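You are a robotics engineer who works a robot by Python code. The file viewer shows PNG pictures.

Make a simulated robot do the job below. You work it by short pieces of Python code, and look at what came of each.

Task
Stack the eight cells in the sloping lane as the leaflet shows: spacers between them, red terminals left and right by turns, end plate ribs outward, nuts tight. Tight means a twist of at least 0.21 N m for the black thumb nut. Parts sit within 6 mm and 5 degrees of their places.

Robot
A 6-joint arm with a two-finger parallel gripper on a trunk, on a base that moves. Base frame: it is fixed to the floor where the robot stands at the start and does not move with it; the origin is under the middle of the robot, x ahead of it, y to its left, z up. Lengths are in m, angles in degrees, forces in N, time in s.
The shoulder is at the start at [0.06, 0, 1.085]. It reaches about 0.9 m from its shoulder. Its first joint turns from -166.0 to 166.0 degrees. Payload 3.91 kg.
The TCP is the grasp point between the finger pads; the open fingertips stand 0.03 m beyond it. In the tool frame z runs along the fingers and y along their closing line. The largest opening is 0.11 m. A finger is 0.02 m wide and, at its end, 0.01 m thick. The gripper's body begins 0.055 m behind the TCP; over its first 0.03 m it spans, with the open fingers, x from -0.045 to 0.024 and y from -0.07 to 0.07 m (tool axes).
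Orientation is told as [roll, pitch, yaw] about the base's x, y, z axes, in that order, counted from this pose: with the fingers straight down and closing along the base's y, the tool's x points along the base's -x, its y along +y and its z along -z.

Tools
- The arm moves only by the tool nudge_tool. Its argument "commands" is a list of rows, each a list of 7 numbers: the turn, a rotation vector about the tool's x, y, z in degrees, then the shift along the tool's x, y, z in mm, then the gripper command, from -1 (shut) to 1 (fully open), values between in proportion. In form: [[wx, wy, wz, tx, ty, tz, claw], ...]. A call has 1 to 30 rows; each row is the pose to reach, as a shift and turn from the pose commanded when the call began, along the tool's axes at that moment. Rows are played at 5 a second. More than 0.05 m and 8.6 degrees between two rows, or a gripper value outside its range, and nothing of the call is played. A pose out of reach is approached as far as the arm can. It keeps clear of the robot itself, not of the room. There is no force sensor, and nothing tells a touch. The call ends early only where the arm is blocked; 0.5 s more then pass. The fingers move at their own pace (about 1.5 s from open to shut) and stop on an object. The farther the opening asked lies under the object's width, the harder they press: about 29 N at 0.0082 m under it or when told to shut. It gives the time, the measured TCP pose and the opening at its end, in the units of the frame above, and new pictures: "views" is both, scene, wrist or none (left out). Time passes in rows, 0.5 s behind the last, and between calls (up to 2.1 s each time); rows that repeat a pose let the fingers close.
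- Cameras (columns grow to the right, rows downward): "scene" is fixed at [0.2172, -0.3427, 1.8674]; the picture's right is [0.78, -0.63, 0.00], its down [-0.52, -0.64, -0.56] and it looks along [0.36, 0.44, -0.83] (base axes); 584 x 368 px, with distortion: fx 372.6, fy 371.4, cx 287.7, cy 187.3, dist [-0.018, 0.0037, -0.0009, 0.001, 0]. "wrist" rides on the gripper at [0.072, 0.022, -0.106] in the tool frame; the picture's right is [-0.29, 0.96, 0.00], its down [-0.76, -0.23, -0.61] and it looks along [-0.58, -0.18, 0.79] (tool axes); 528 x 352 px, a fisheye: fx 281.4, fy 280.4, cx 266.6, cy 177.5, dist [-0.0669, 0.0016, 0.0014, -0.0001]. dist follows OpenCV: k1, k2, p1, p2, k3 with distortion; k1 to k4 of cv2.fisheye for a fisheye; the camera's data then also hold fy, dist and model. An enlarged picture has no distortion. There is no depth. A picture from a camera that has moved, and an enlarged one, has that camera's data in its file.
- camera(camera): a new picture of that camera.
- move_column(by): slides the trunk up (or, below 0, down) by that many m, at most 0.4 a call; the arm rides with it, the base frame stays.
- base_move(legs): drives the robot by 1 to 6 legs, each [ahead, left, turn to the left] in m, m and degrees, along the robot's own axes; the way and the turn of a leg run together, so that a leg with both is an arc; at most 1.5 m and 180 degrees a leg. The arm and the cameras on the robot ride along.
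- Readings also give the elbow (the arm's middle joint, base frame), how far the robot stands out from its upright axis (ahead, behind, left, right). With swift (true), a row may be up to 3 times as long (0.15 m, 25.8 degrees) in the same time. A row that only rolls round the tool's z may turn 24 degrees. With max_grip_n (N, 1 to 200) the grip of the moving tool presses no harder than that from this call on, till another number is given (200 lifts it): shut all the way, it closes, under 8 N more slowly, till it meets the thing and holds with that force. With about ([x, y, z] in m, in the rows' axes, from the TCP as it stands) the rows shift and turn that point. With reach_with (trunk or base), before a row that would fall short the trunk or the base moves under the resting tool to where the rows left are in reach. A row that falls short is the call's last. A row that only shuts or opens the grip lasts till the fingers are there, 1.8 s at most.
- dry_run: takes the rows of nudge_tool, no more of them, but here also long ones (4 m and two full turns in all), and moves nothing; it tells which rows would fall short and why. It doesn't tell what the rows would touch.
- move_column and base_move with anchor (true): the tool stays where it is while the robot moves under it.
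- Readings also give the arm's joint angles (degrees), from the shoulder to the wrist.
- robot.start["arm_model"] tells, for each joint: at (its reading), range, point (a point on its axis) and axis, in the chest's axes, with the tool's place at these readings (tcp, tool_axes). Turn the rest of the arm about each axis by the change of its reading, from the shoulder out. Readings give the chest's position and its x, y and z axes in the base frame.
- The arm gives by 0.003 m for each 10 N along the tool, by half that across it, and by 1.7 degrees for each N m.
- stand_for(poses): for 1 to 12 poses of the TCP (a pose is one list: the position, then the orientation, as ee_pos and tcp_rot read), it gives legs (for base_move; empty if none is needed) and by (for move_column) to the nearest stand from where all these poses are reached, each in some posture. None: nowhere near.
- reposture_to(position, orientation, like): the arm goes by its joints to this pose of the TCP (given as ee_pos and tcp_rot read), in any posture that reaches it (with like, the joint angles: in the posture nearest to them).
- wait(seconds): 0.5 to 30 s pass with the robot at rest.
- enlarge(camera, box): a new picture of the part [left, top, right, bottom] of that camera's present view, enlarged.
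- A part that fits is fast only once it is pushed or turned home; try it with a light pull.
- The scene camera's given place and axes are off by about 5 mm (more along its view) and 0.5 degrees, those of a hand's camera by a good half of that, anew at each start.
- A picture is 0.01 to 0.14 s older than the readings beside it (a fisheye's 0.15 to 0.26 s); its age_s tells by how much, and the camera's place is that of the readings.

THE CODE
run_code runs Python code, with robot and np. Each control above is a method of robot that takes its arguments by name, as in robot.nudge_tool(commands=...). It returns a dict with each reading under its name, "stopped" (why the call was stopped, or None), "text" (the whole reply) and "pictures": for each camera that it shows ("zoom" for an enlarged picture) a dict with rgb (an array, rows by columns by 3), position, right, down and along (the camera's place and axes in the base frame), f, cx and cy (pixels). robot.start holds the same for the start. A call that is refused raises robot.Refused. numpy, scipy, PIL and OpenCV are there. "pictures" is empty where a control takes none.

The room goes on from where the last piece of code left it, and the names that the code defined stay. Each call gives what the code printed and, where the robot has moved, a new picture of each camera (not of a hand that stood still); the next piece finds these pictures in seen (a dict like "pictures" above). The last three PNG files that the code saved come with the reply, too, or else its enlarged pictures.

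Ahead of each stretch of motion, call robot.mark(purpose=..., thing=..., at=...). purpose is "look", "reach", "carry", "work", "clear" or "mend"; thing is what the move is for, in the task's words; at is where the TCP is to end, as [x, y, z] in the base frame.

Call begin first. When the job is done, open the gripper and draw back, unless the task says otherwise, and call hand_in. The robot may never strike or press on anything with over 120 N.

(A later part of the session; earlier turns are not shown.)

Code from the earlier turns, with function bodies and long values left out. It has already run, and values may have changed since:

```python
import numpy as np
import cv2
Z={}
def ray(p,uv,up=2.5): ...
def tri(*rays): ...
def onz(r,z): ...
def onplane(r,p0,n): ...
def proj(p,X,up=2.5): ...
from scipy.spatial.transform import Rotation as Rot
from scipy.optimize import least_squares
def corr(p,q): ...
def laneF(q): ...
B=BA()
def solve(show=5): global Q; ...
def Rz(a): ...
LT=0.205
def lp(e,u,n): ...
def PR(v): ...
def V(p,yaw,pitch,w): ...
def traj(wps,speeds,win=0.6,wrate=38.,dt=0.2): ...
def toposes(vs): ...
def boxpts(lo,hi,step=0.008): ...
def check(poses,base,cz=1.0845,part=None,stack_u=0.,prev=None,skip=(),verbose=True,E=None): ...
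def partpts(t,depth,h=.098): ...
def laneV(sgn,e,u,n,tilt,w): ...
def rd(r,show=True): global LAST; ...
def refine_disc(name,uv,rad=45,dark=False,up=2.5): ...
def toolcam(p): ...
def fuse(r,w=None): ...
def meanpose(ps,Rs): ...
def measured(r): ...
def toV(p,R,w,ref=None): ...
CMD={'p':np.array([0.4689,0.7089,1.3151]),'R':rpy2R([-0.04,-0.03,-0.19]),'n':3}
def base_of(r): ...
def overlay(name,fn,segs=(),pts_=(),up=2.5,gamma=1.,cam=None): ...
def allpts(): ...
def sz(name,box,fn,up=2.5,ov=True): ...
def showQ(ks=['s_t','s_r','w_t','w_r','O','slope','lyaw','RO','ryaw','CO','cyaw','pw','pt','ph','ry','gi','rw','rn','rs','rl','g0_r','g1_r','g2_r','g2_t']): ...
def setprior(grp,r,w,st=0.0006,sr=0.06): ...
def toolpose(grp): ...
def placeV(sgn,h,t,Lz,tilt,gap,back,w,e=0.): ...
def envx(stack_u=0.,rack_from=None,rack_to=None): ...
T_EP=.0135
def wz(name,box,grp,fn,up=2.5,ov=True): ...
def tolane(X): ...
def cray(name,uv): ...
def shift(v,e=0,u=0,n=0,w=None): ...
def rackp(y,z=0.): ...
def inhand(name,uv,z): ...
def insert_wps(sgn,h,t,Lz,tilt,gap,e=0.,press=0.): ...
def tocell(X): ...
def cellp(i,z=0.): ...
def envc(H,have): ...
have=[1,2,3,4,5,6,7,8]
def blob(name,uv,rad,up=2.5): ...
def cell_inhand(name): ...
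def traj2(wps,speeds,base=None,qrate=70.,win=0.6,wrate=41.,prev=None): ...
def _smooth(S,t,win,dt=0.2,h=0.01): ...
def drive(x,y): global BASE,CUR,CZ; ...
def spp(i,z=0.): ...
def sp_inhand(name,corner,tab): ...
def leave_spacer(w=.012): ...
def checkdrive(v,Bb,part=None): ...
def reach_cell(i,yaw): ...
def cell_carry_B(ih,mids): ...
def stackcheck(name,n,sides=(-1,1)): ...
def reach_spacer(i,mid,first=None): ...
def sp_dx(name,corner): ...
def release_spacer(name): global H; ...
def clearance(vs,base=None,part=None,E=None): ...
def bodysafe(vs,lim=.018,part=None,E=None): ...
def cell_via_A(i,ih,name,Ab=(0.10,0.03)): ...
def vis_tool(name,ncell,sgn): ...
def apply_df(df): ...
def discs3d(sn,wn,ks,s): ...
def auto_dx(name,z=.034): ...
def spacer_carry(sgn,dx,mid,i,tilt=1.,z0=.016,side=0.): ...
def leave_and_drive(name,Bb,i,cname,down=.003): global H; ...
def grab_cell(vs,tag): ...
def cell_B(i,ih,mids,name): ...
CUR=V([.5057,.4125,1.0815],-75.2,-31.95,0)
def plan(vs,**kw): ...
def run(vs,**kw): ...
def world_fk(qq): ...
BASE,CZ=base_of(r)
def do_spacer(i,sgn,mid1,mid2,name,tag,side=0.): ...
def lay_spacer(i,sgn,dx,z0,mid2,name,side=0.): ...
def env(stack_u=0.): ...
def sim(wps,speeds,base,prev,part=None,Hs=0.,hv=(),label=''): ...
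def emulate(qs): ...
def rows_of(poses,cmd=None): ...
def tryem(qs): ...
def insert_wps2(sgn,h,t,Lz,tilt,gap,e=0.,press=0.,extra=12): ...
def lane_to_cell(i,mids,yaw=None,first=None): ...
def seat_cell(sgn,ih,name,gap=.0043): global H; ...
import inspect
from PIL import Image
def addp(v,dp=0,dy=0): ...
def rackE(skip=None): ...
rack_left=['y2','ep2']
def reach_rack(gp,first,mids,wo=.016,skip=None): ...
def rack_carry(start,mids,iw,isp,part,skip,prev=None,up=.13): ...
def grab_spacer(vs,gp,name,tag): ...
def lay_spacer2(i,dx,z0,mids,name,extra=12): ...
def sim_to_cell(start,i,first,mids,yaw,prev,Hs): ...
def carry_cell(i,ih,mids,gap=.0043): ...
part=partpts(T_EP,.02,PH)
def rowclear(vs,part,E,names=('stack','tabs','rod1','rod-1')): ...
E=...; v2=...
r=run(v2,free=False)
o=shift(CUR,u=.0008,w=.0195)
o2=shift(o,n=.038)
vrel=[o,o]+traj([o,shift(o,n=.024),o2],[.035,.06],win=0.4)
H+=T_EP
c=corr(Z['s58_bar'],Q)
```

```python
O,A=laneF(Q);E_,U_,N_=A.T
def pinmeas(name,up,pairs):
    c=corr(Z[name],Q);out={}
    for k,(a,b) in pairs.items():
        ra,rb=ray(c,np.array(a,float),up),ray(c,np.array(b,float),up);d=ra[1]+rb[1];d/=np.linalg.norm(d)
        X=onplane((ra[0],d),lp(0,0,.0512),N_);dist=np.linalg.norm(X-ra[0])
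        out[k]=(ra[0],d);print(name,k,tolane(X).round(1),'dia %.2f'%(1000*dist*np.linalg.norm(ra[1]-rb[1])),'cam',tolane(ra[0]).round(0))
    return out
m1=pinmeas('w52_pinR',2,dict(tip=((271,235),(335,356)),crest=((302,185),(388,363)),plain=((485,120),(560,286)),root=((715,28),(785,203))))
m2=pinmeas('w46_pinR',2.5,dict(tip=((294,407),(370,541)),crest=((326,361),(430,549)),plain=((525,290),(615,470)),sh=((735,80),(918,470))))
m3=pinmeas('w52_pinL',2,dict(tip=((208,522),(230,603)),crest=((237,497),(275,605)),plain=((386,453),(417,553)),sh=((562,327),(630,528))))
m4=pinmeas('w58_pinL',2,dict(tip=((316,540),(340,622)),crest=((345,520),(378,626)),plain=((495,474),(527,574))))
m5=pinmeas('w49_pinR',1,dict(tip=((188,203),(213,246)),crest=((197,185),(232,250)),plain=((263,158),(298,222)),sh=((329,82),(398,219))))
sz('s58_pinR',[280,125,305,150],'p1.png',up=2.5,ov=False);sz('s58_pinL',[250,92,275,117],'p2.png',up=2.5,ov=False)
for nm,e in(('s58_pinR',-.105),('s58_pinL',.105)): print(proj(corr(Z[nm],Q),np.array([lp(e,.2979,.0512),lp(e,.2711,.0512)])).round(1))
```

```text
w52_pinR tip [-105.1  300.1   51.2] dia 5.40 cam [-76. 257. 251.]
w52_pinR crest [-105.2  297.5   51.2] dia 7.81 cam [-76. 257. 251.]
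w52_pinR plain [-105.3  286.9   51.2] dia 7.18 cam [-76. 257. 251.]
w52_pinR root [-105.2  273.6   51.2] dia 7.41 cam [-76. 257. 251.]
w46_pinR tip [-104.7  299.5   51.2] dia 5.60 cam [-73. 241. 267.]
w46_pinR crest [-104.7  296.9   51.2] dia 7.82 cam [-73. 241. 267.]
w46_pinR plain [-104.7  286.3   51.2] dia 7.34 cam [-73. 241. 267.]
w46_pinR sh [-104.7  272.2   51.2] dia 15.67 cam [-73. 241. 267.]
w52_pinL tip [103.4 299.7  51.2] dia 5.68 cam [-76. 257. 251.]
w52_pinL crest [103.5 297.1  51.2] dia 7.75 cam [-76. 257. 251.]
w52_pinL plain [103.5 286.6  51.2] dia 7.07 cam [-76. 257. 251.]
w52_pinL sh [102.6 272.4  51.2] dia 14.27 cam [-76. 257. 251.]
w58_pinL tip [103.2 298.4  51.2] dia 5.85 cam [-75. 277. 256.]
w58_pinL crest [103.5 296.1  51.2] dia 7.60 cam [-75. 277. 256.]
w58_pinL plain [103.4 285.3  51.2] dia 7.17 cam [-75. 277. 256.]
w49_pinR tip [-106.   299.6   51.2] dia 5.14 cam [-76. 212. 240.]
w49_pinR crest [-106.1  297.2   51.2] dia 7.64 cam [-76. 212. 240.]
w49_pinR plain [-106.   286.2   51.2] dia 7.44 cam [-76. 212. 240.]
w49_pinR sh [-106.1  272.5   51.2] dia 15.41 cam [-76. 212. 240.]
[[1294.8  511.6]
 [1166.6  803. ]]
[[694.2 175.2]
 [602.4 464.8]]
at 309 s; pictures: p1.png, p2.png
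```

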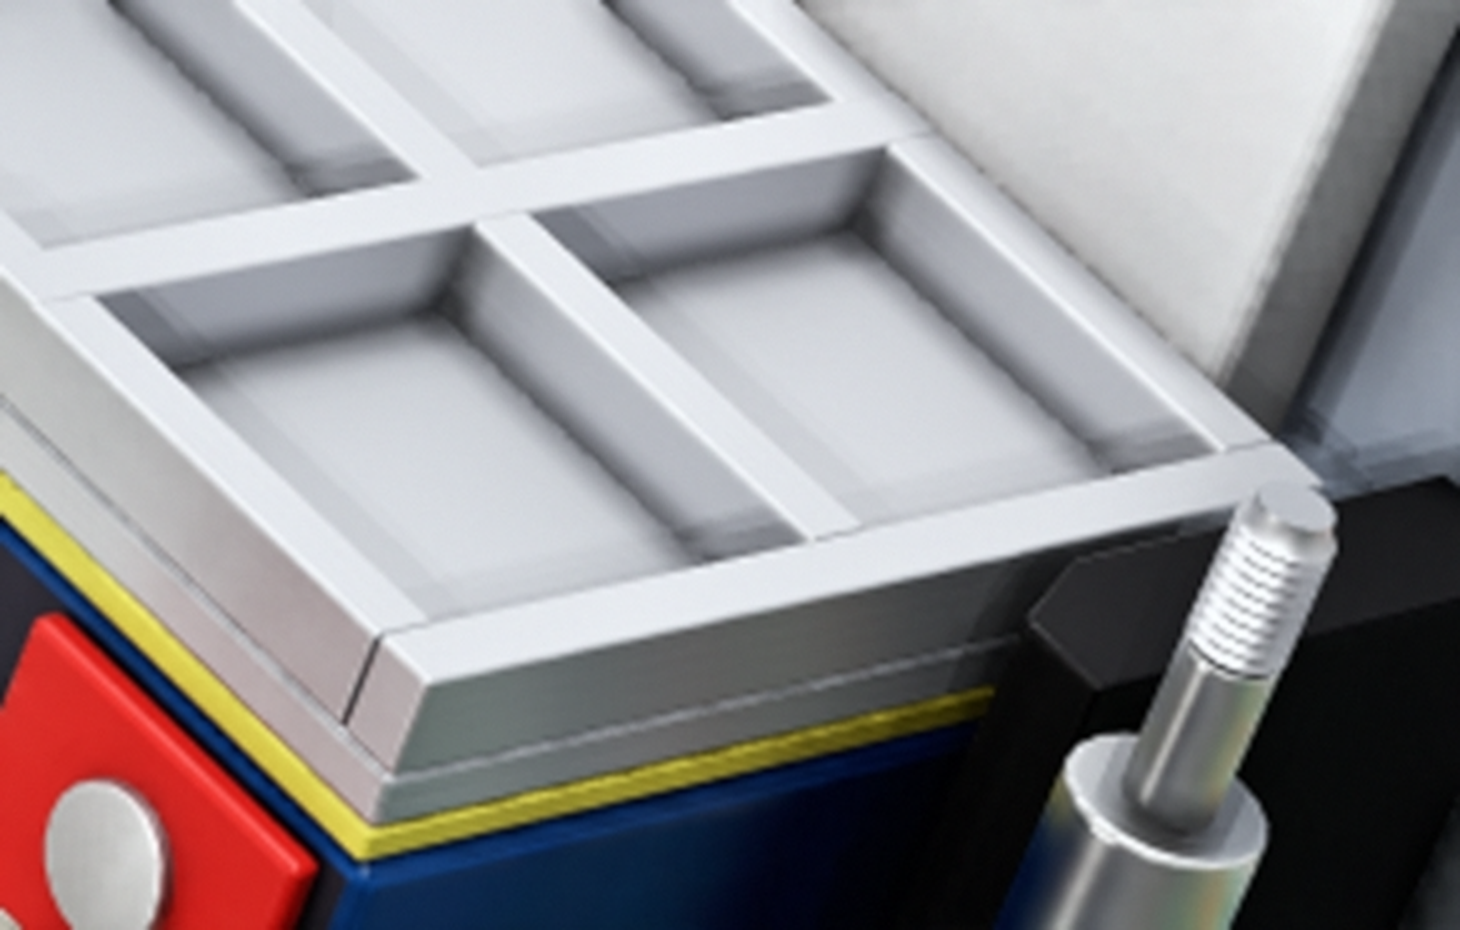

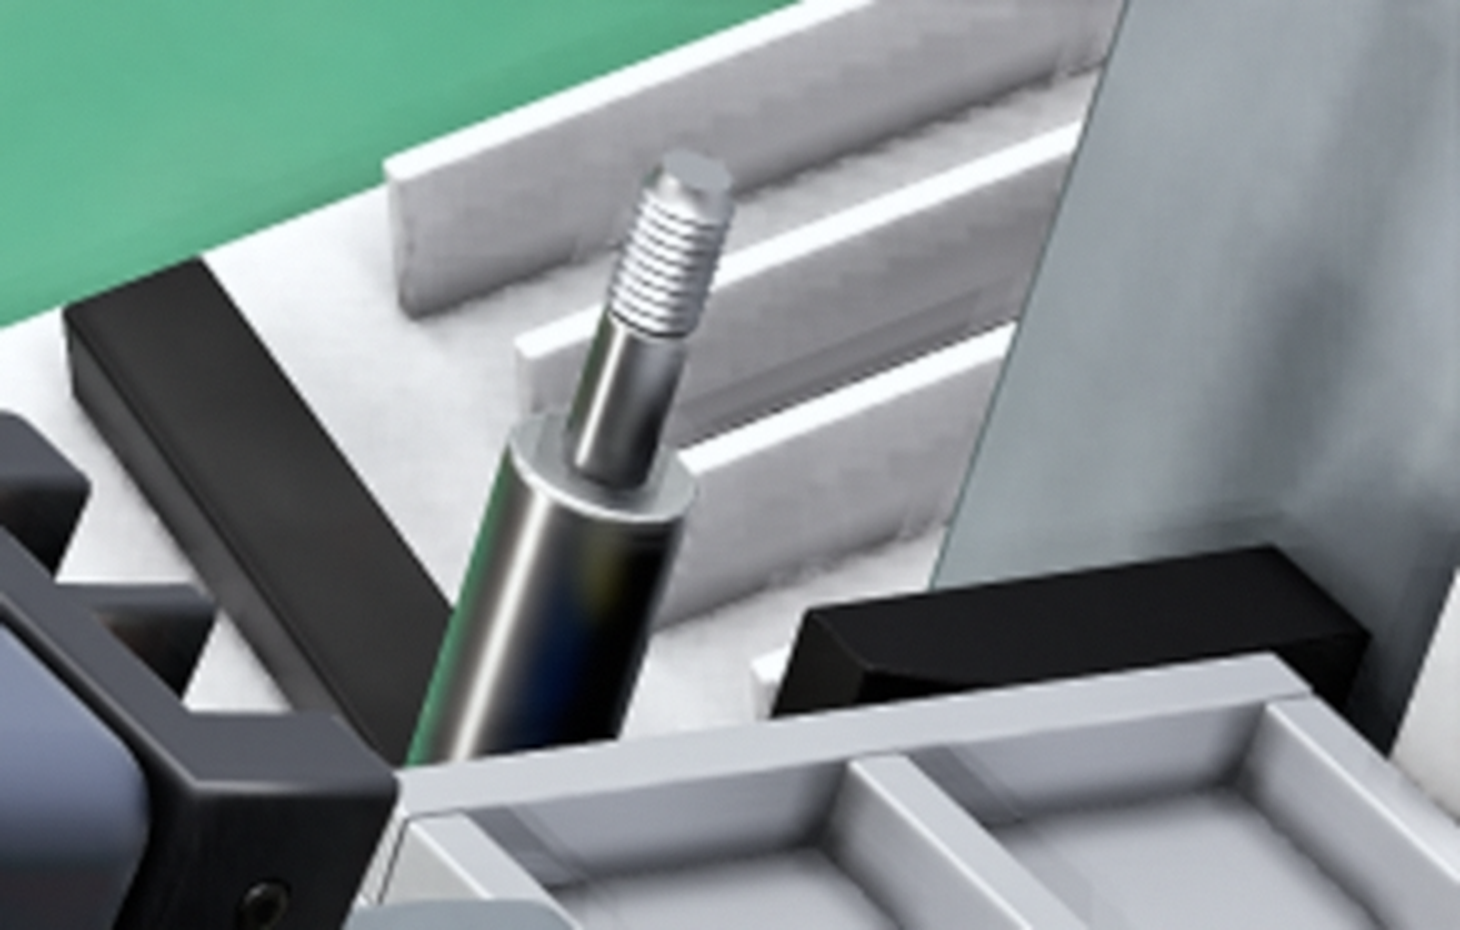

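```python
h1=np.array([.8048,-.0796,.773]);h2=np.array([.7605,-.2848,.773]);bc=(h1+h2)/2;byaw=np.degrees(np.arctan2(*(h1-h2)[[1,0]]));print(bc,byaw,LT)
def Efull():
    E=envc(H,[]);E.pop('rack',None)
    E['rack']=(rackp(-.16,-.09),Rz(Q['ryaw']),np.array([.085,.18,.016]))
    E['leaflet']=(np.array([.93,0.,.86]),np.eye(3),np.array([.05,.19,.10]))
    return E
print(Efull().keys())
gp=bc+[0,0,.0205];wo=.052
first=addp(shift(CUR,u=.004,n=.015,w=.024),-5,0)
vs=traj2([CUR,first,V([.585,.07,1.12],85,28,.04),V(gp+[-.03,.035,.10],byaw+1,2,wo),V(gp+[0,0,.04],byaw,0,wo),V(gp,byaw,0,wo)],[.13,.23,.23,.15,.07])
E=Efull();qs=plan(vs,E=E);print(qs.round(0));bodysafe(vs,E=E)
PN=.0506;PT=.2992;PS=.2720
def topV(e,u,n,w,dyaw=0): return laneV(-1,e,u,n,90,w)
print(topV(0,PS+.0325,PN,0),PR(topV(0,PS+.0325,PN,0))[1])
barpart=boxpts((-.125,-.018,.0205),(.125,.018,.0325),.004)
c0=vs[-1].copy();c0[5]=0
hov=topV(0,PT+.0325+.008,PN,0)
v2=traj2([c0,V(gp+[0,0,.04],byaw,0,0),V(gp+[-.04,.04,.22],byaw+3,-4,0),V([.69,.0,1.16],86,-17,0),topV(-.06,PT+.0325+.045,PN+.012,0),topV(0,PT+.0325+.025,PN,0),hov],[.12,.23,.23,.2,.12,.06],prev=qs[-1])
q2=check(toposes(v2),BASE,CZ,prev=qs[-1],part=barpart,E=E);print(q2.round(0));print(emulate(q2));print(rowclear(v2,barpart,E,('stack','rod1','rod-1','back','floor','gusset')))
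```

```text
[ 0.7826 -0.1822  0.773 ] 77.81755606801576 0.205
dict_keys(['foot', 'back', 'floor', 'rail1', 'rod1', 'rail-1', 'rod-1', 'stack', 'tabs', 'table', 'gusset', 'gusset2', 'rack', 'leaflet'])
rows 27 qmin [ -35.   -3.    0.   38. -106.   17. -112.] qmax [ 30.  85.   0. 132.  10.  58.  40.] dqmax [ 7.  8.  0. 10. 12.  6. 14.]
  near: {'fingers/stack': (np.float64(16.7), 0), 'fingers/tabs': (np.float64(1.7), 0), 'body/leaflet': (np.float64(19.4), 24), 'fingers/table': (np.float64(2.8), 26)}
[[ -35.    6.    0.  132. -106.   31.   40.]
 [ -35.    4.    0.  131. -100.   30.   33.]
 [ -34.    1.    0.  130.  -88.   27.   21.]
 [ -29.   -1.    0.  130.  -78.   23.    7.]
 [ -23.   -2.    0.  130.  -67.   20.   -6.]
 [ -19.   -2.    0.  130.  -56.   18.  -20.]
 [ -15.   -3.    0.  129.  -44.   17.  -34.]
 [ -11.   -3.    0.  128.  -33.   17.  -48.]
 [  -7.   -2.    0.  128.  -21.   17.  -62.]
 [  -2.   -2.    0.  126.  -10.   19.  -76.]
 [   4.   -0.    0.  124.    0.   23.  -90.]
 [  11.    4.    0.  121.    7.   27. -102.]
 [  16.   11.    0.  117.    9.   28. -108.]
 [  19.   19.    0.  112.   10.   28. -111.]
 [  22.   28.    0.  106.    9.   29. -112.]
 [  24.   35.    0.   99.    8.   32. -112.]
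 [  25.   43.    0.   91.    6.   35. -111.]
 [  27.   50.    0.   82.    4.   40. -110.]
 [  28.   58.    0.   71.    2.   46. -109.]
 [  29.   65.    0.   61.    1.   51. -108.]
 [  30.   71.    0.   53.    0.   54. -108.]
 [  30.   76.    0.   46.    0.   57. -108.]
 [  30.   80.    0.   42.    0.   58. -108.]
 [  30.   82.    0.   40.    0.   58. -108.]
 [  30.   84.    0.   39.    0.   57. -108.]
 [  30.   85.    0.   38.    0.   57. -108.]
 [  30.   85.    0.   38.    0.   57. -108.]]
[  0.6857   0.2506   1.113   89.2157 -24.2511   0.    ] [[-0.0137 -0.9117 -0.4107]
 [-0.9999  0.0125  0.0056]
 [ 0.      0.4107 -0.9118]]
rows 22 qmin [ -12.   38.    0.   39.   -3.   57. -108.] qmax [ 30.  85.   0.  63.   5. 107. -77.] dqmax [5. 6. 0. 4. 2. 6. 4.]
  near: {'fingers/table': (np.float64(4.2), 0), 'body/leaflet': (np.float64(19.4), 0), 'part/table': (np.float64(1.7), 0), 'part/rod-1': (np.float64(9.3), 21), 'part/rod1': (np.float64(9.3), 21)}
[[  30.   85.    0.   39.    0.   57. -108.]
 [  30.   83.    0.   40.   -0.   57. -108.]
 [  30.   80.    0.   42.   -0.   59. -108.]
 [  30.   74.    0.   47.   -0.   60. -108.]
 [  30.   68.    0.   51.   -1.   63. -108.]
 [  29.   62.    0.   54.   -1.   66. -108.]
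 [  28.   57.    0.   57.   -1.   70. -108.]
 [  26.   52.    0.   59.   -2.   75. -107.]
 [  24.   48.    0.   61.   -3.   80. -106.]
 [  21.   44.    0.   63.   -3.   85. -104.]
 [  17.   40.    0.   63.   -3.   91. -102.]
 [  14.   38.    0.   63.   -3.   96. -100.]
 [   9.   38.    0.   63.   -2.   98.  -96.]
 [   5.   38.    0.   62.   -1.  101.  -92.]
 [   0.   39.    0.   60.    1.  103.  -89.]
 [  -4.   40.    0.   57.    2.  106.  -85.]
 [  -7.   42.    0.   55.    3.  107.  -82.]
 [  -9.   43.    0.   55.    4.  106.  -79.]
 [ -11.   44.    0.   55.    5.  105.  -78.]
 [ -12.   44.    0.   56.    5.  103.  -77.]
 [ -12.   44.    0.   58.    5.  102.  -77.]
 [ -12.   44.    0.   58.    5.  102.  -77.]]
every row is in reach
[199. 197. 190. 176. 161. 150. 137. 110.  79.  50.  30.  21.  28.  33.  38.  43.  42.  35.  26.  16.  10.   9.]
at 309 s; pictures: scene, wrist
```

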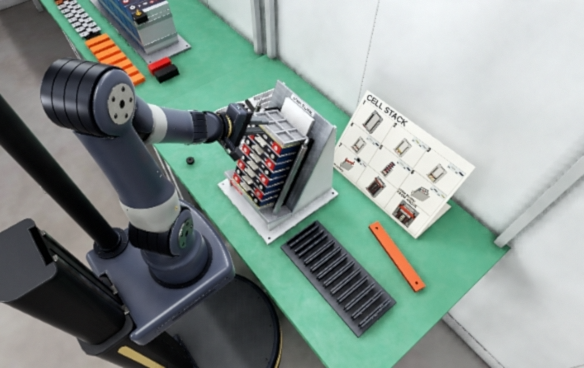

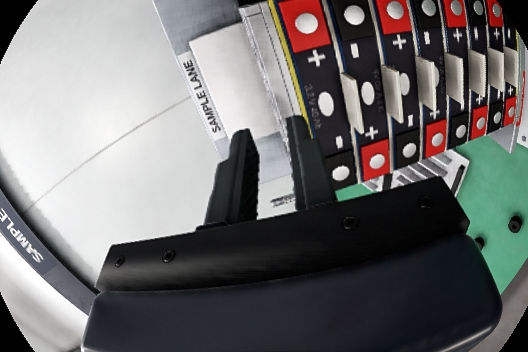

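```python
robot.mark(purpose='reach',thing='orange bar',at=[float(v) for v in gp])
r=run(vs+[vs[-1],c0],free=False)
wz('w59',[110,0,400,230],'g59','w.png',up=2.5,ov=False)
sz('s59_bar',[355,210,440,300],'b.png',up=2.5,ov=False)
```

```text
t 316.0 p [ 0.7825 -0.1816  0.7923] err mm [-0.2  0.6 -1.2] deg [ 0.27 -0.07  0.1 ] w 0.0358 q [30.3, 84.6, 0.0, 39.1, 0.3, 56.3, -108.3] cz 1.146 stopped None
at 316 s; pictures: scene, wrist, w.png, b.png
```

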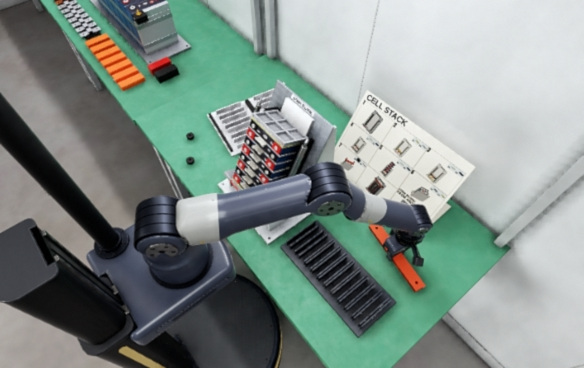

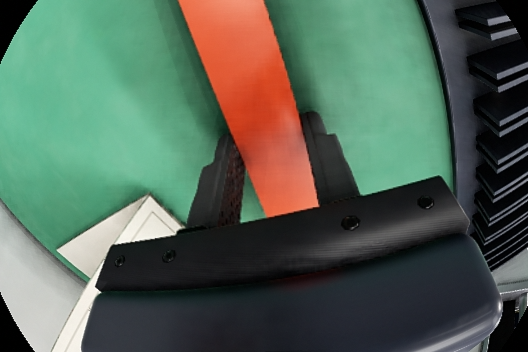

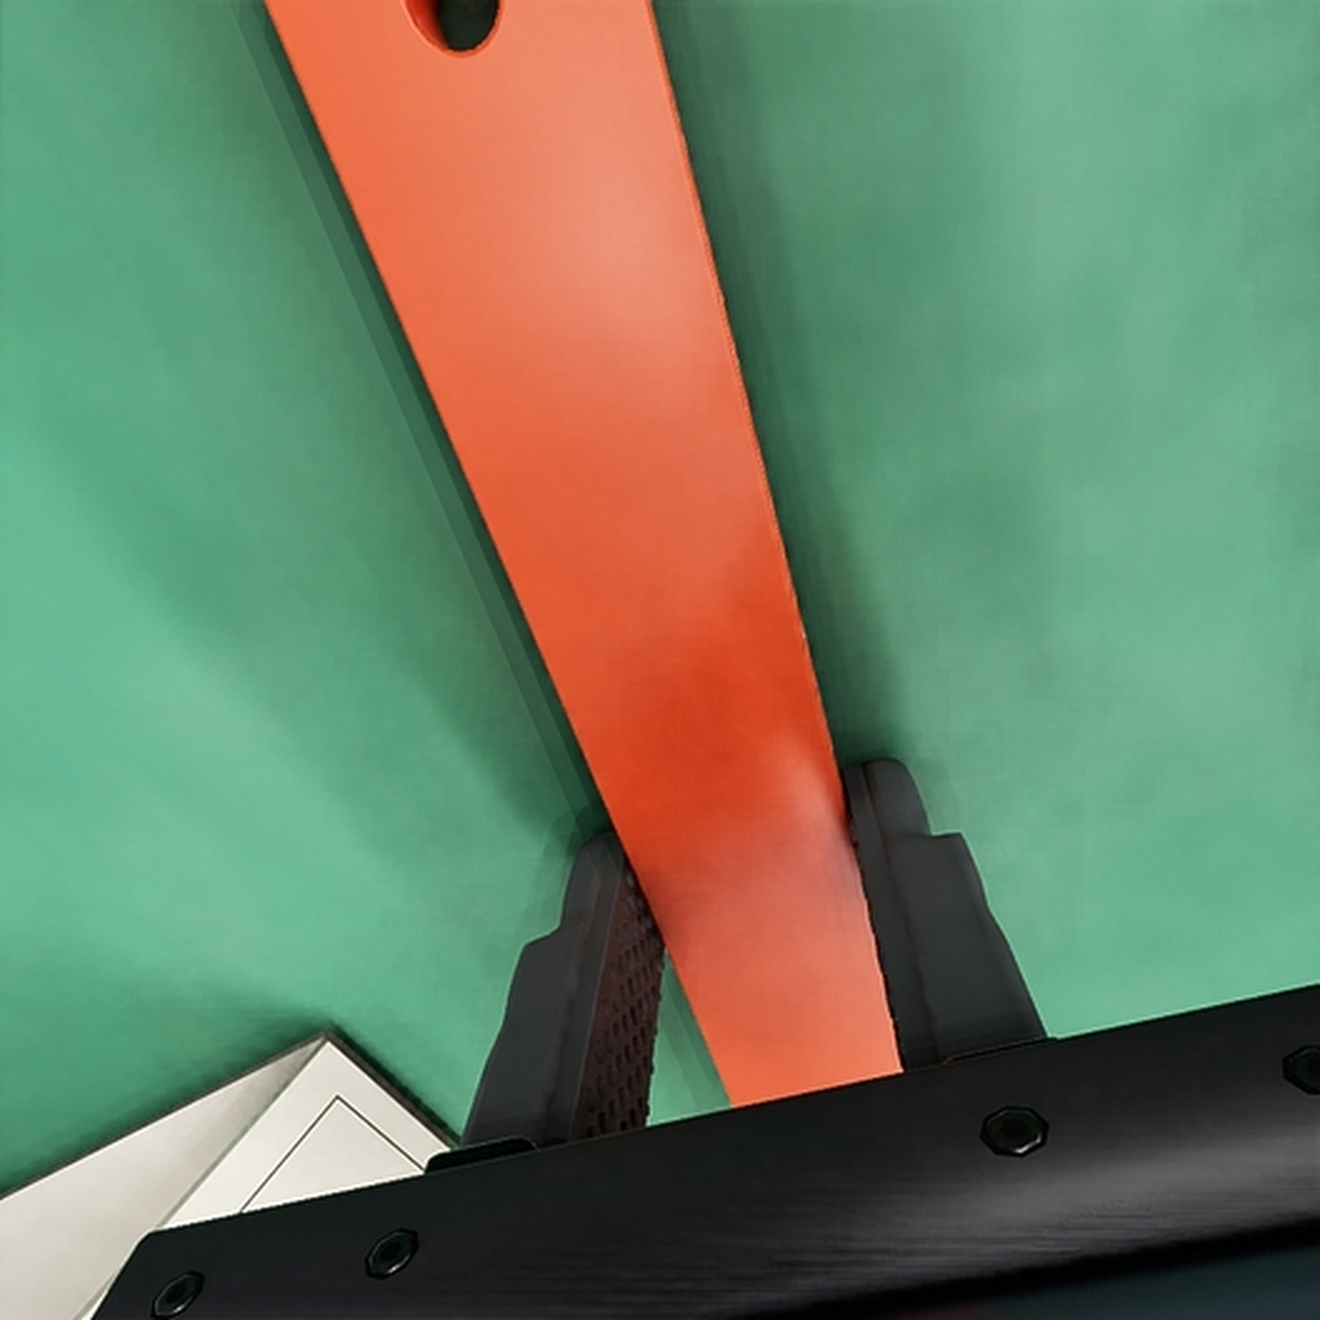

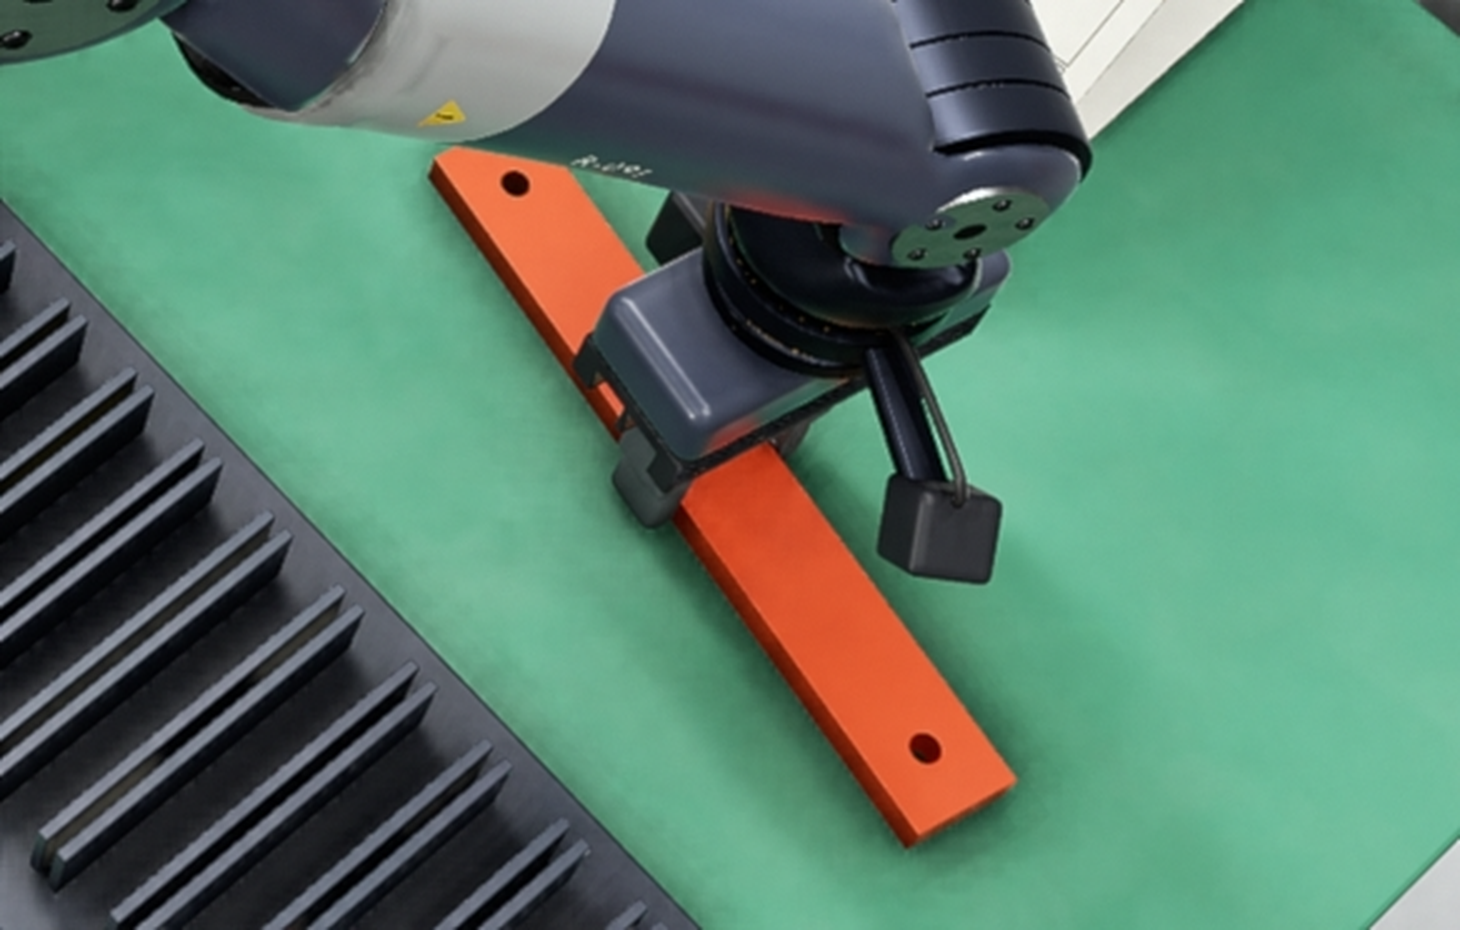

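```python
from scipy.ndimage import map_coordinates
def up25(name): return cv2.resize(Z[name]['rgb'],None,fx=2.5,fy=2.5,interpolation=cv2.INTER_CUBIC).astype(float)
def edge_along(im,p0,d,L=14):
    """strongest step of im along direction d through p0"""
    t=np.arange(-L,L+.01,.25);P=np.array(p0)[None]+t[:,None]*np.array(d)[None]
    v=map_coordinates(im,[P[:,1],P[:,0]],order=1,mode='nearest');g=np.abs(np.gradient(cv2.GaussianBlur(v[None],(0,0),3)[0]))
    i=np.argmax(g);lo,hi=max(0,i-8),min(len(t),i+9);w=np.clip(g[lo:hi]-.5*g[i],0,None)
    return np.array(p0)+np.array(d)*(t[lo:hi]@w/w.sum()),g[i]
def bar_inhand(name):
    c=corr(toolcam(Z[name]),Q);im=up25(name);rg=im[...,0]-im[...,1]
    Lp=[];Rp=[]
    for x in np.linspace(.025,.095,15):
        for s,lst in((-1,Lp),(1,Rp)):
            uv=proj(c,np.array([x,s*.018,.0193]))[0]
            if uv[1]>8: lst.append(edge_along(rg,uv,(1,0))[0])
    def onz_(uv,z): return onz(ray(c,uv),z)
    for z in(.018,.0193,.0205):
        a=np.array([onz_(p,z) for p in Lp]);b=np.array([onz_(p,z) for p in Rp])
        fa,fb=np.polyfit(a[:,0],a[:,1],1),np.polyfit(b[:,0],b[:,1],1)
        print('z',z,'left y0 %.2f ang %.2f  right y0 %.2f ang %.2f'%(1000*fa[1],np.degrees(fa[0]),1000*fb[1],np.degrees(fb[0])))
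    return c
c=bar_inhand('w59')
rim=[(403,0),(410,25),(430,47),(458,57),(485,45),(499,20),(501,0)]
for z in(.018,.0193,.0205):
    P=np.array([onz(ray(c,np.array(p,float)),z) for p in rim])[:,:2]
    s=least_squares(lambda x:np.linalg.norm(P-x[:2],axis=1)-x[2],[.105,0,.005]);print(z,(1000*s.x).round(2),(1000*s.fun).round(2))
cs=corr(Z['s59_bar'],Q);hh=[onz(ray(cs,np.array(uv,float)),.773) for uv in[(515.5,183),(926,748)]]
pt,Rt=toolpose('g59');print([(1000*Rt.T@(h-pt)).round(1) for h in hh],pt)
```

```text
z 0.018 left y0 -17.78 ang 0.08  right y0 17.93 ang 0.22
z 0.0193 left y0 -18.16 ang 0.08  right y0 17.91 ang 0.22
z 0.0205 left y0 -18.51 ang 0.08  right y0 17.90 ang 0.22
0.018 [105.24   0.07   4.92] [-0.14  0.18  0.03 -0.08 -0.05  0.06  0.  ]
0.0193 [105.56  -0.13   4.97] [-0.15  0.18  0.03 -0.08 -0.05  0.06  0.  ]
0.0205 [105.84  -0.31   5.01] [-0.15  0.18  0.03 -0.08 -0.05  0.06  0.  ]
[array([-105.1,   -1.4,   19.8]), array([104.9,  -1. ,  18.8])] [ 0.7825 -0.1816  0.7923]
at 316 s; pictures: none, as the robot has not moved
```

```python
BZ=.031;bdx=.0003
barpart=boxpts((-.125,-.018,BZ-.012),(.125,.018,BZ),.004)
hov=topV(bdx,PT+BZ+.006,PN,0);p0=CUR[:3].copy()
v2=traj2([CUR,V(p0+[0,0,.04],byaw,0,0),V(p0+[-.05,.03,.23],byaw+3,-5,0),V([.675,-.01,1.165],86,-17,0),topV(-.06,PT+BZ+.042,PN+.012,0),topV(bdx,PT+BZ+.022,PN,0),hov],[.12,.23,.23,.2,.12,.05])
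E=Efull();q2=plan(v2,part=barpart,E=E);rc=rowclear(v2,barpart,E,('stack','rod1','rod-1','back','floor','gusset'));print(rc)
assert rc[:-5].min()>24
robot.mark(purpose='carry',thing='orange bar',at=[float(v) for v in topV(bdx,PS+BZ,PN,0)[:3]])
r=run(v2,sag=.0005)
print(tolane(measured(r)[0]).round(1),tolane(CUR[:3]).round(1))
wz('w60',[110,0,400,230],'g60','w.png',up=2.5,ov=False)
sz('s60_pinR',[280,120,310,150],'p1.png',up=2.5,ov=False);sz('s60_pinL',[247,87,277,117],'p2.png',up=2.5,ov=False)
```

```text
rows 23 qmin [ -12.   36.    0.   39.   -4.   56. -109.] qmax [ 30.  85.   0.  66.   5. 106. -77.] dqmax [5. 6. 0. 4. 1. 5. 4.]
  near: {'fingers/table': (np.float64(4.1), 0), 'body/leaflet': (np.float64(19.4), 0), 'part/table': (np.float64(3.1), 0), 'part/rod-1': (np.float64(7.3), 22), 'part/rod1': (np.float64(7.3), 22)}
[199. 197. 191. 179. 167. 159. 151. 129. 100.  72.  50.  29.  27.  30.  34.  38.  41.  37.  30.  22.  13.   8.   7.]
t 321.5 p [0.6989 0.2507 1.1412] err mm [ 0.2 -0.1 -0.8] deg [ 0.02 -0.22 -0.16] w 0.0358 q [-12.2, 43.4, 0.0, 59.0, 5.5, 101.0, -76.9] cz 1.1443 stopped None
[  0.2 335.6  50.1] [  0.3 336.2  50.6]
at 322 s; pictures: scene, wrist, w.png, p1.png, p2.png
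```

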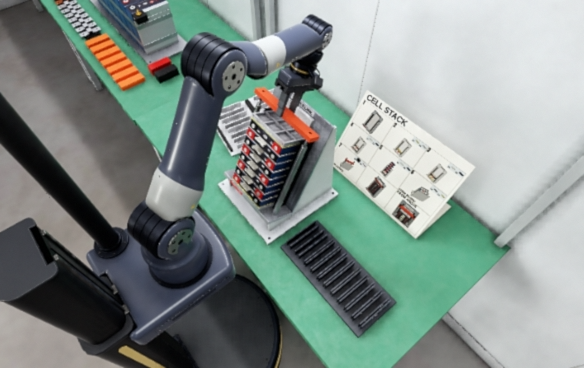

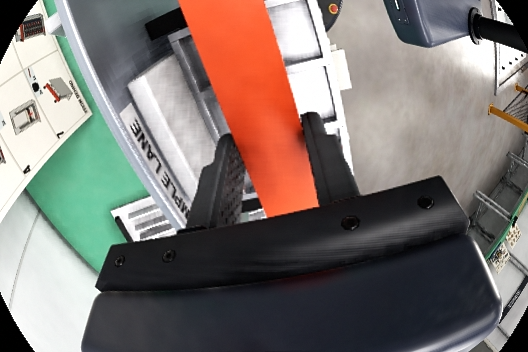

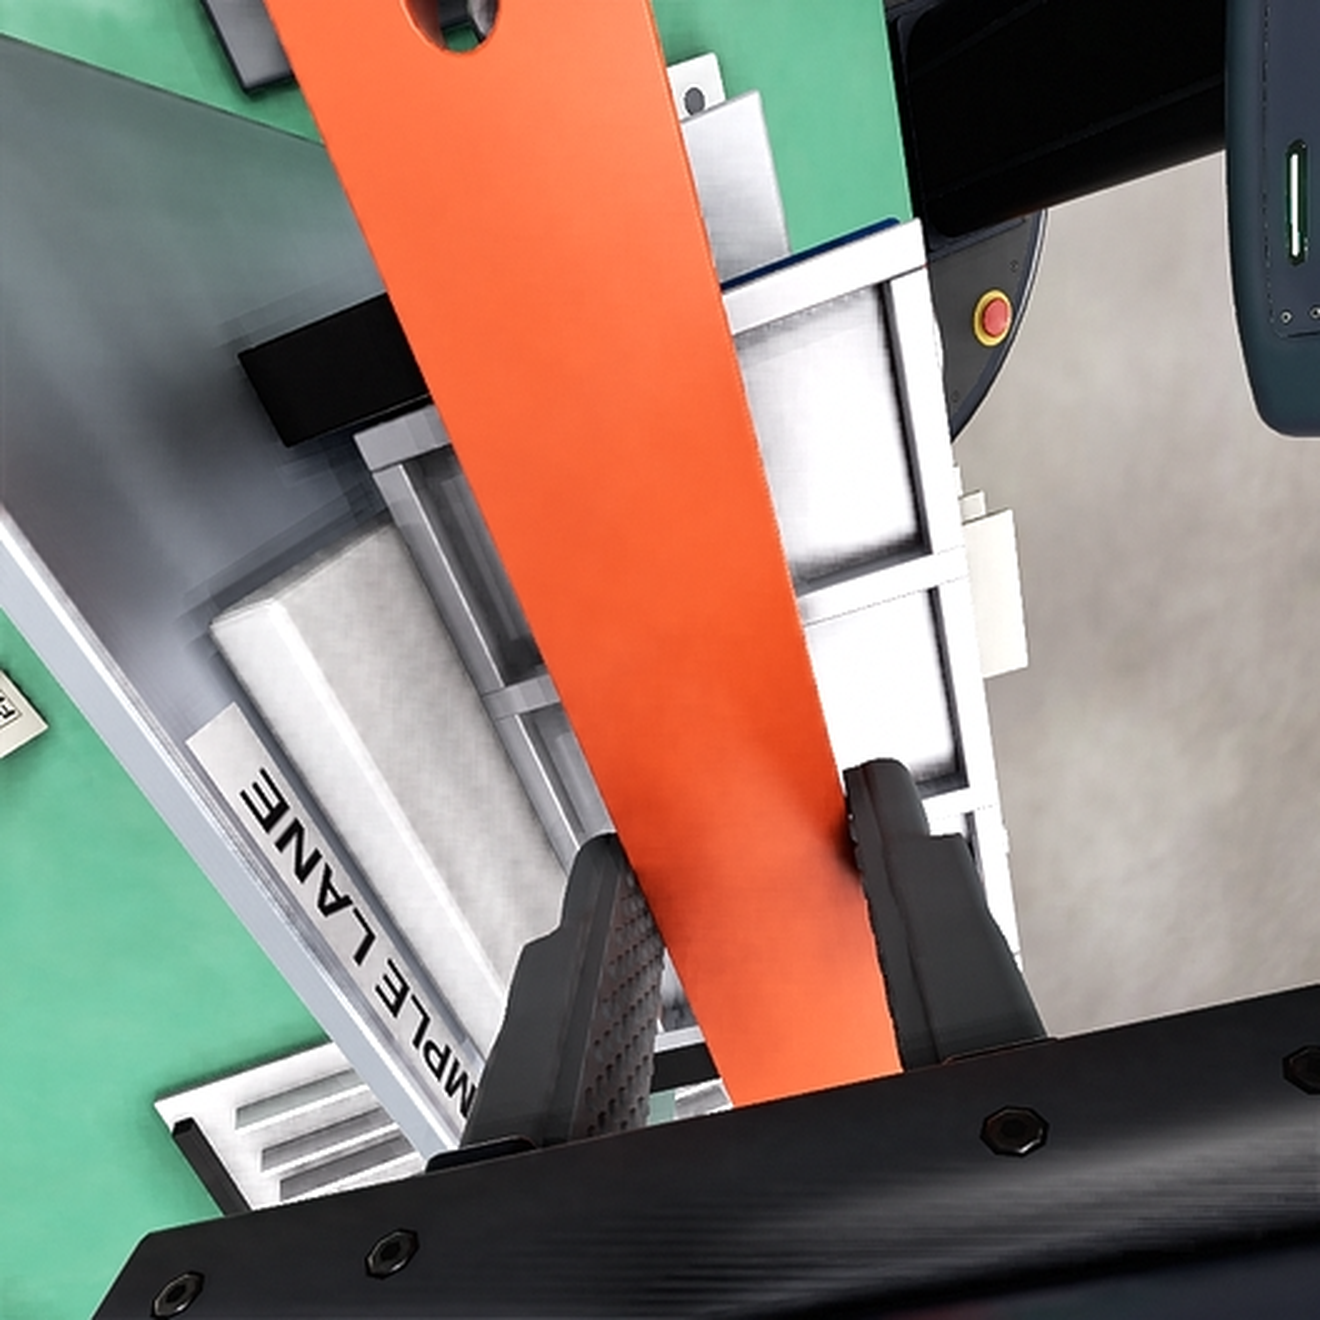

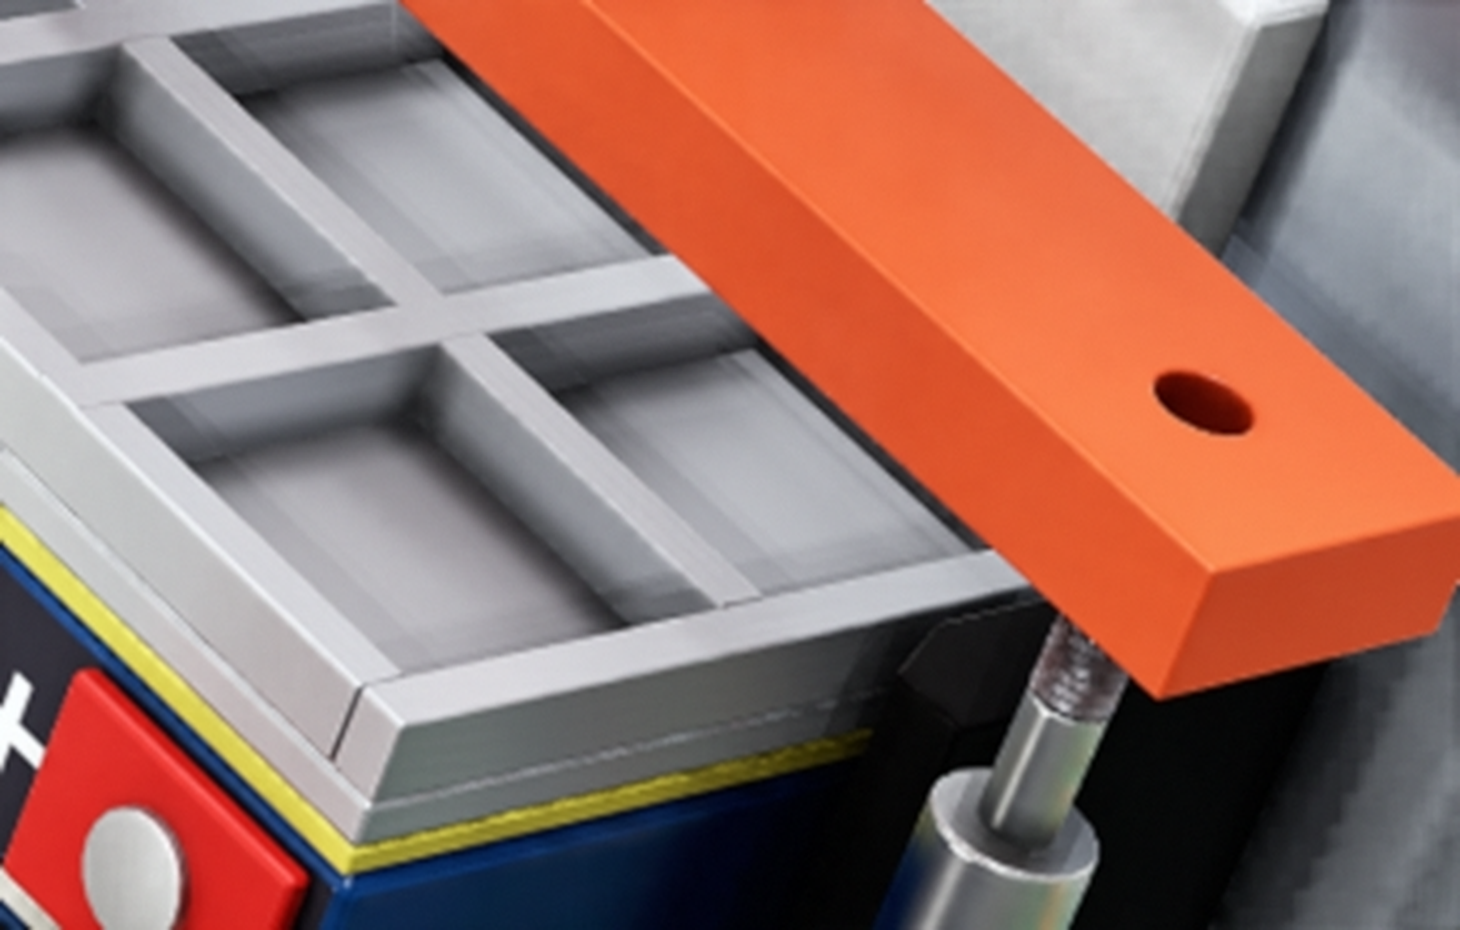

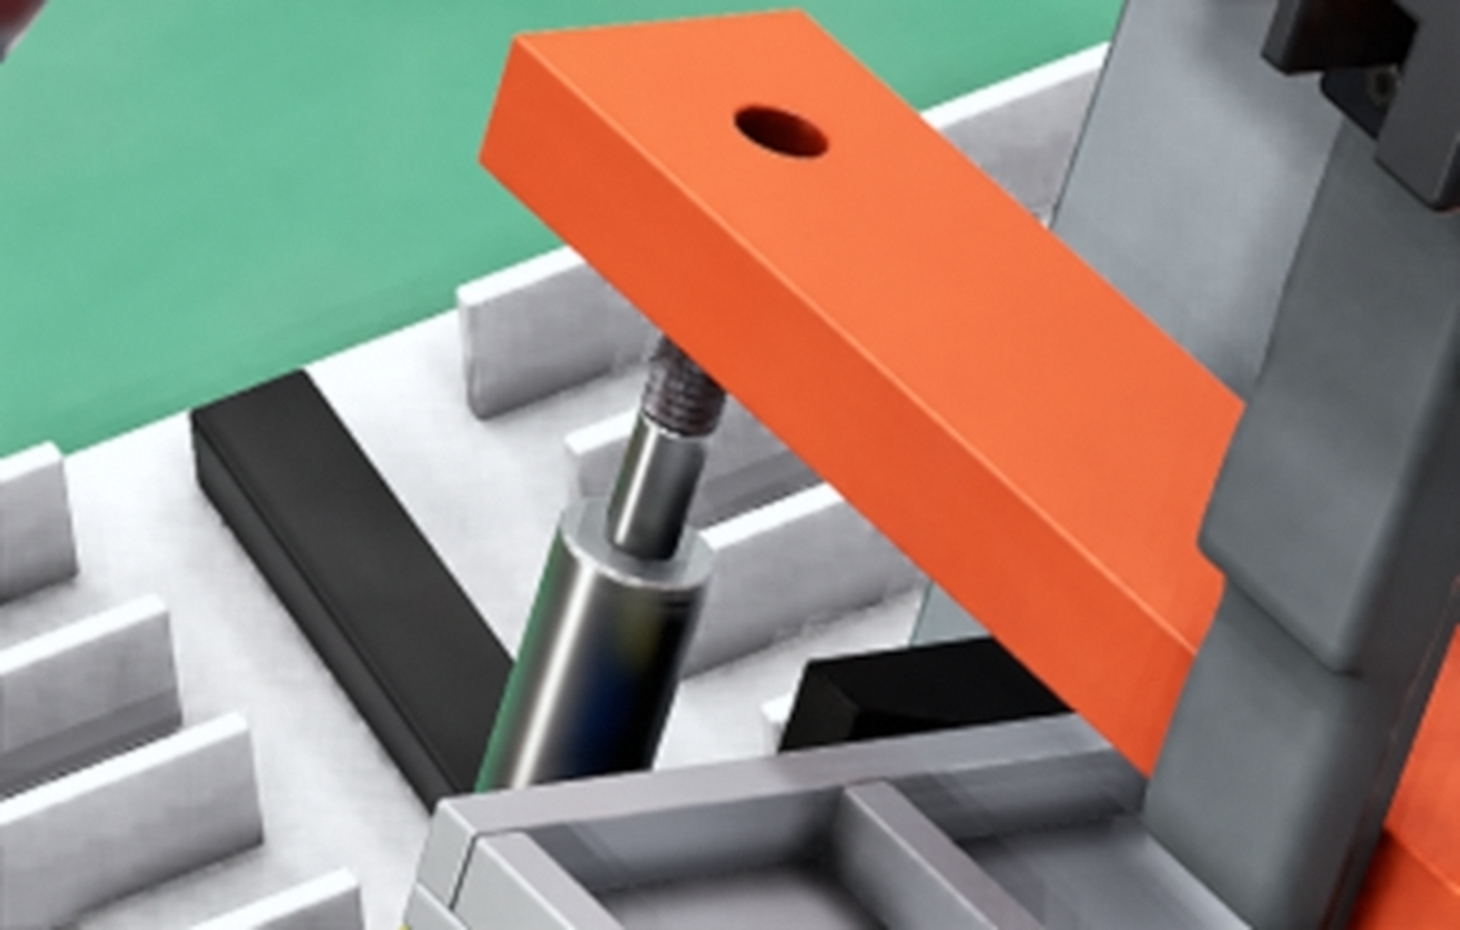

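```python
def axis_off(name,uv,e):
    c=corr(Z[name],Q);o,d=ray(c,np.array(uv,float));P0=lp(e,0,.0512);w=np.cross(U_,d);w/=np.linalg.norm(w)
    X,_=tri((o,d),(P0,U_));return 'off %.2f along'%(1000*(o-P0)@w),(w@A).round(2),'u %.1f'%tolane(X)[1]
print(axis_off('s60_pinR',(1203.5,402.5),-.105),axis_off('s60_pinL',(781,131),.105))
print(axis_off('s58_pinR',(1293,507),-.105),axis_off('s58_pinL',(695,174),.105))
print(axis_off('s58_pinR',(1165,800),-.105),axis_off('s58_pinL',(602,465),.105))
cw=corr(Z['w60'],Q)
for nm,uv,u in(('ep front right',(920,218),.2692),('ep back right',(355,434),.2692),('rail back in',(287,447),.267),('rail back out',(238,354),.267),('ep cross front',(968,560),.2692)):
    print(nm,tolane(onplane(ray(cw,np.array(uv,float)),lp(0,u,0),U_)).round(1))
pt,Rt=toolpose('g60');print(tolane(pt).round(1),np.degrees(Rot.from_matrix(PR(CUR)[1].T@Rt).as_rotvec()).round(2))
print('pin tip rim in w60',proj(cw,np.array([lp(-.105+.00275*np.cos(t),PT,PN+.00275*np.sin(t)) for t in(0,1.57,-1.57)])).round(0))
Image.fromarray(Z['w60']['rgb'][0:40,150:215]).resize((1300,800),Image.BICUBIC).save('t.png')
c=bar_inhand('w60')
cs=corr(Z['s58_pinR'],Q)
for nm,uv in(('ep front right',(428,686)),('ep back right',(1322,484))): print('scene',nm,tolane(onplane(ray(cs,np.array(uv,float)),lp(0,.2680,0),U_)).round(1))
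```

```text
('off -0.10 along', array([ 0.83, -0.  ,  0.56]), 'u 317.2') ('off -0.98 along', array([ 0.72, -0.  ,  0.69]), 'u 316.8')
('off 0.25 along', array([ 0.83, -0.  ,  0.56]), 'u 298.2') ('off -0.03 along', array([0.72, 0.  , 0.69]), 'u 298.0')
('off 0.20 along', array([0.83, 0.  , 0.56]), 'u 271.3') ('off 0.02 along', array([ 0.72, -0.  ,  0.69]), 'u 271.1')
ep front right [-74.7 269.2  98.6]
ep back right [-74.8 269.2   3.3]
rail back in [-76.5 267.   -9.8]
rail back out [-90.2 267.   -9.8]
ep cross front [-25.2 269.2  98.8]
[  0.2 335.6  50.1] [ 0.22 -0.09  0.14]
pin tip rim in w60 [[503.  61.]
 [515.  17.]
 [470.  38.]]
z 0.018 left y0 -17.63 ang -0.07  right y0 17.85 ang 0.23
z 0.0193 left y0 -18.01 ang -0.07  right y0 17.83 ang 0.23
z 0.0205 left y0 -18.36 ang -0.07  right y0 17.82 ang 0.23
scene ep front right [-73.4 268.   98.3]
scene ep back right [-73.7 268.    2.7]
at 322 s; pictures: t.png
```

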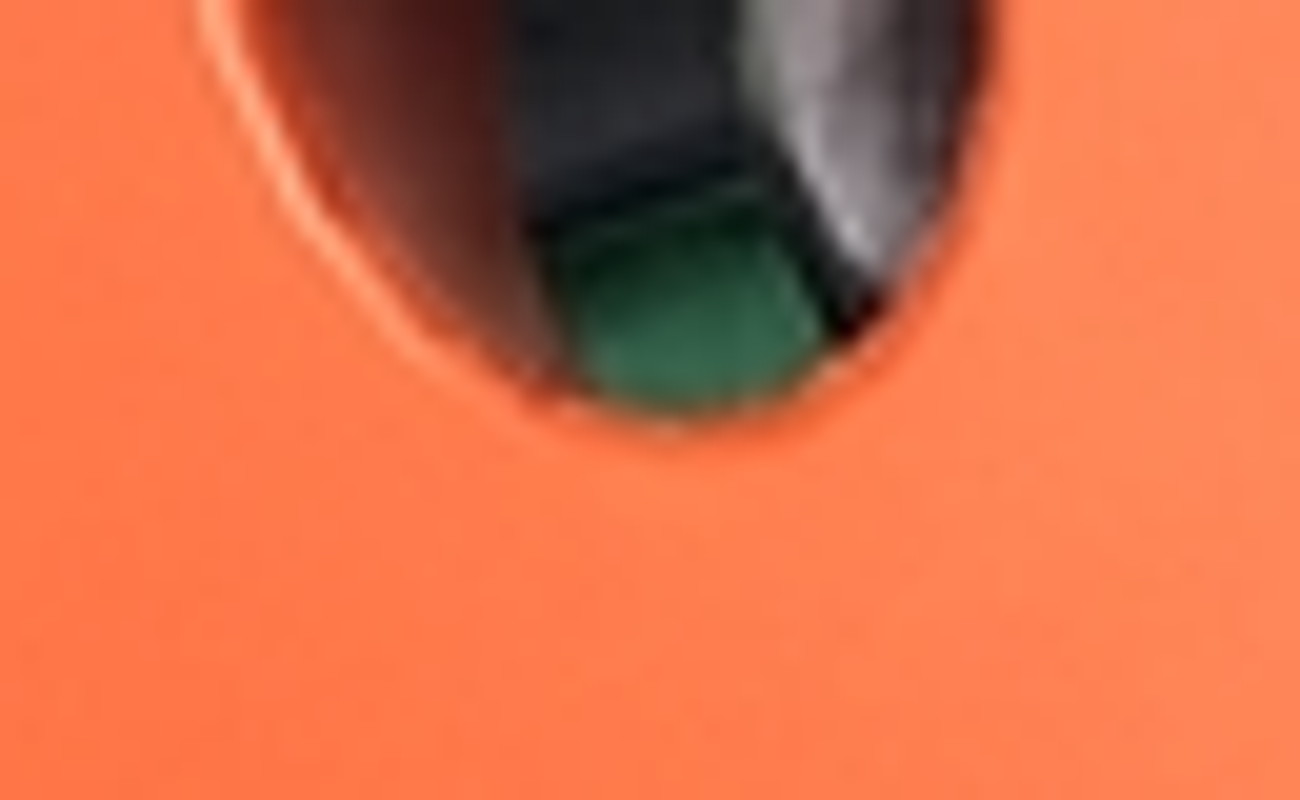

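```python
def relrows(deltas,g):
    """deltas: list of (e,u,n [m], roll about tool z [deg]) from the present command"""
    return [(CMD['p']+A@np.array(d[:3]),CMD['R']@Rz(d[3]),g) for d in deltas]
ds=[(-.0004,-.0015,.001,-.12),(-.0005,-.004,.0012,-.15),(-.0005,-.007,.0012,-.15),(-.0005,-.010,.0012,-.15),(-.0005,-.012,.0012,-.15)]
r=run(relrows(ds,-1),free=False)
print(tolane(measured(r)[0]).round(1))
wz('w61',[110,0,400,230],'g61','w.png',up=1.8,ov=False)
sz('s61_pinR',[280,120,310,150],'p1.png',up=1.8,ov=False);sz('s61_pinL',[247,87,277,117],'p2.png',up=1.8,ov=False)
```

```text
t 323.0 p [0.6933 0.2503 1.131 ] err mm [ 0.6 -0.  -0.3] deg [-0.05 -0.26 -0.32] w 0.0358 q [-12.3, 43.0, 0.0, 61.3, 5.5, 99.0, -76.9] cz 1.1443 stopped None
[ -0.2 324.1  51. ]
at 323 s; pictures: scene, wrist, w.png, p1.png, p2.png
```

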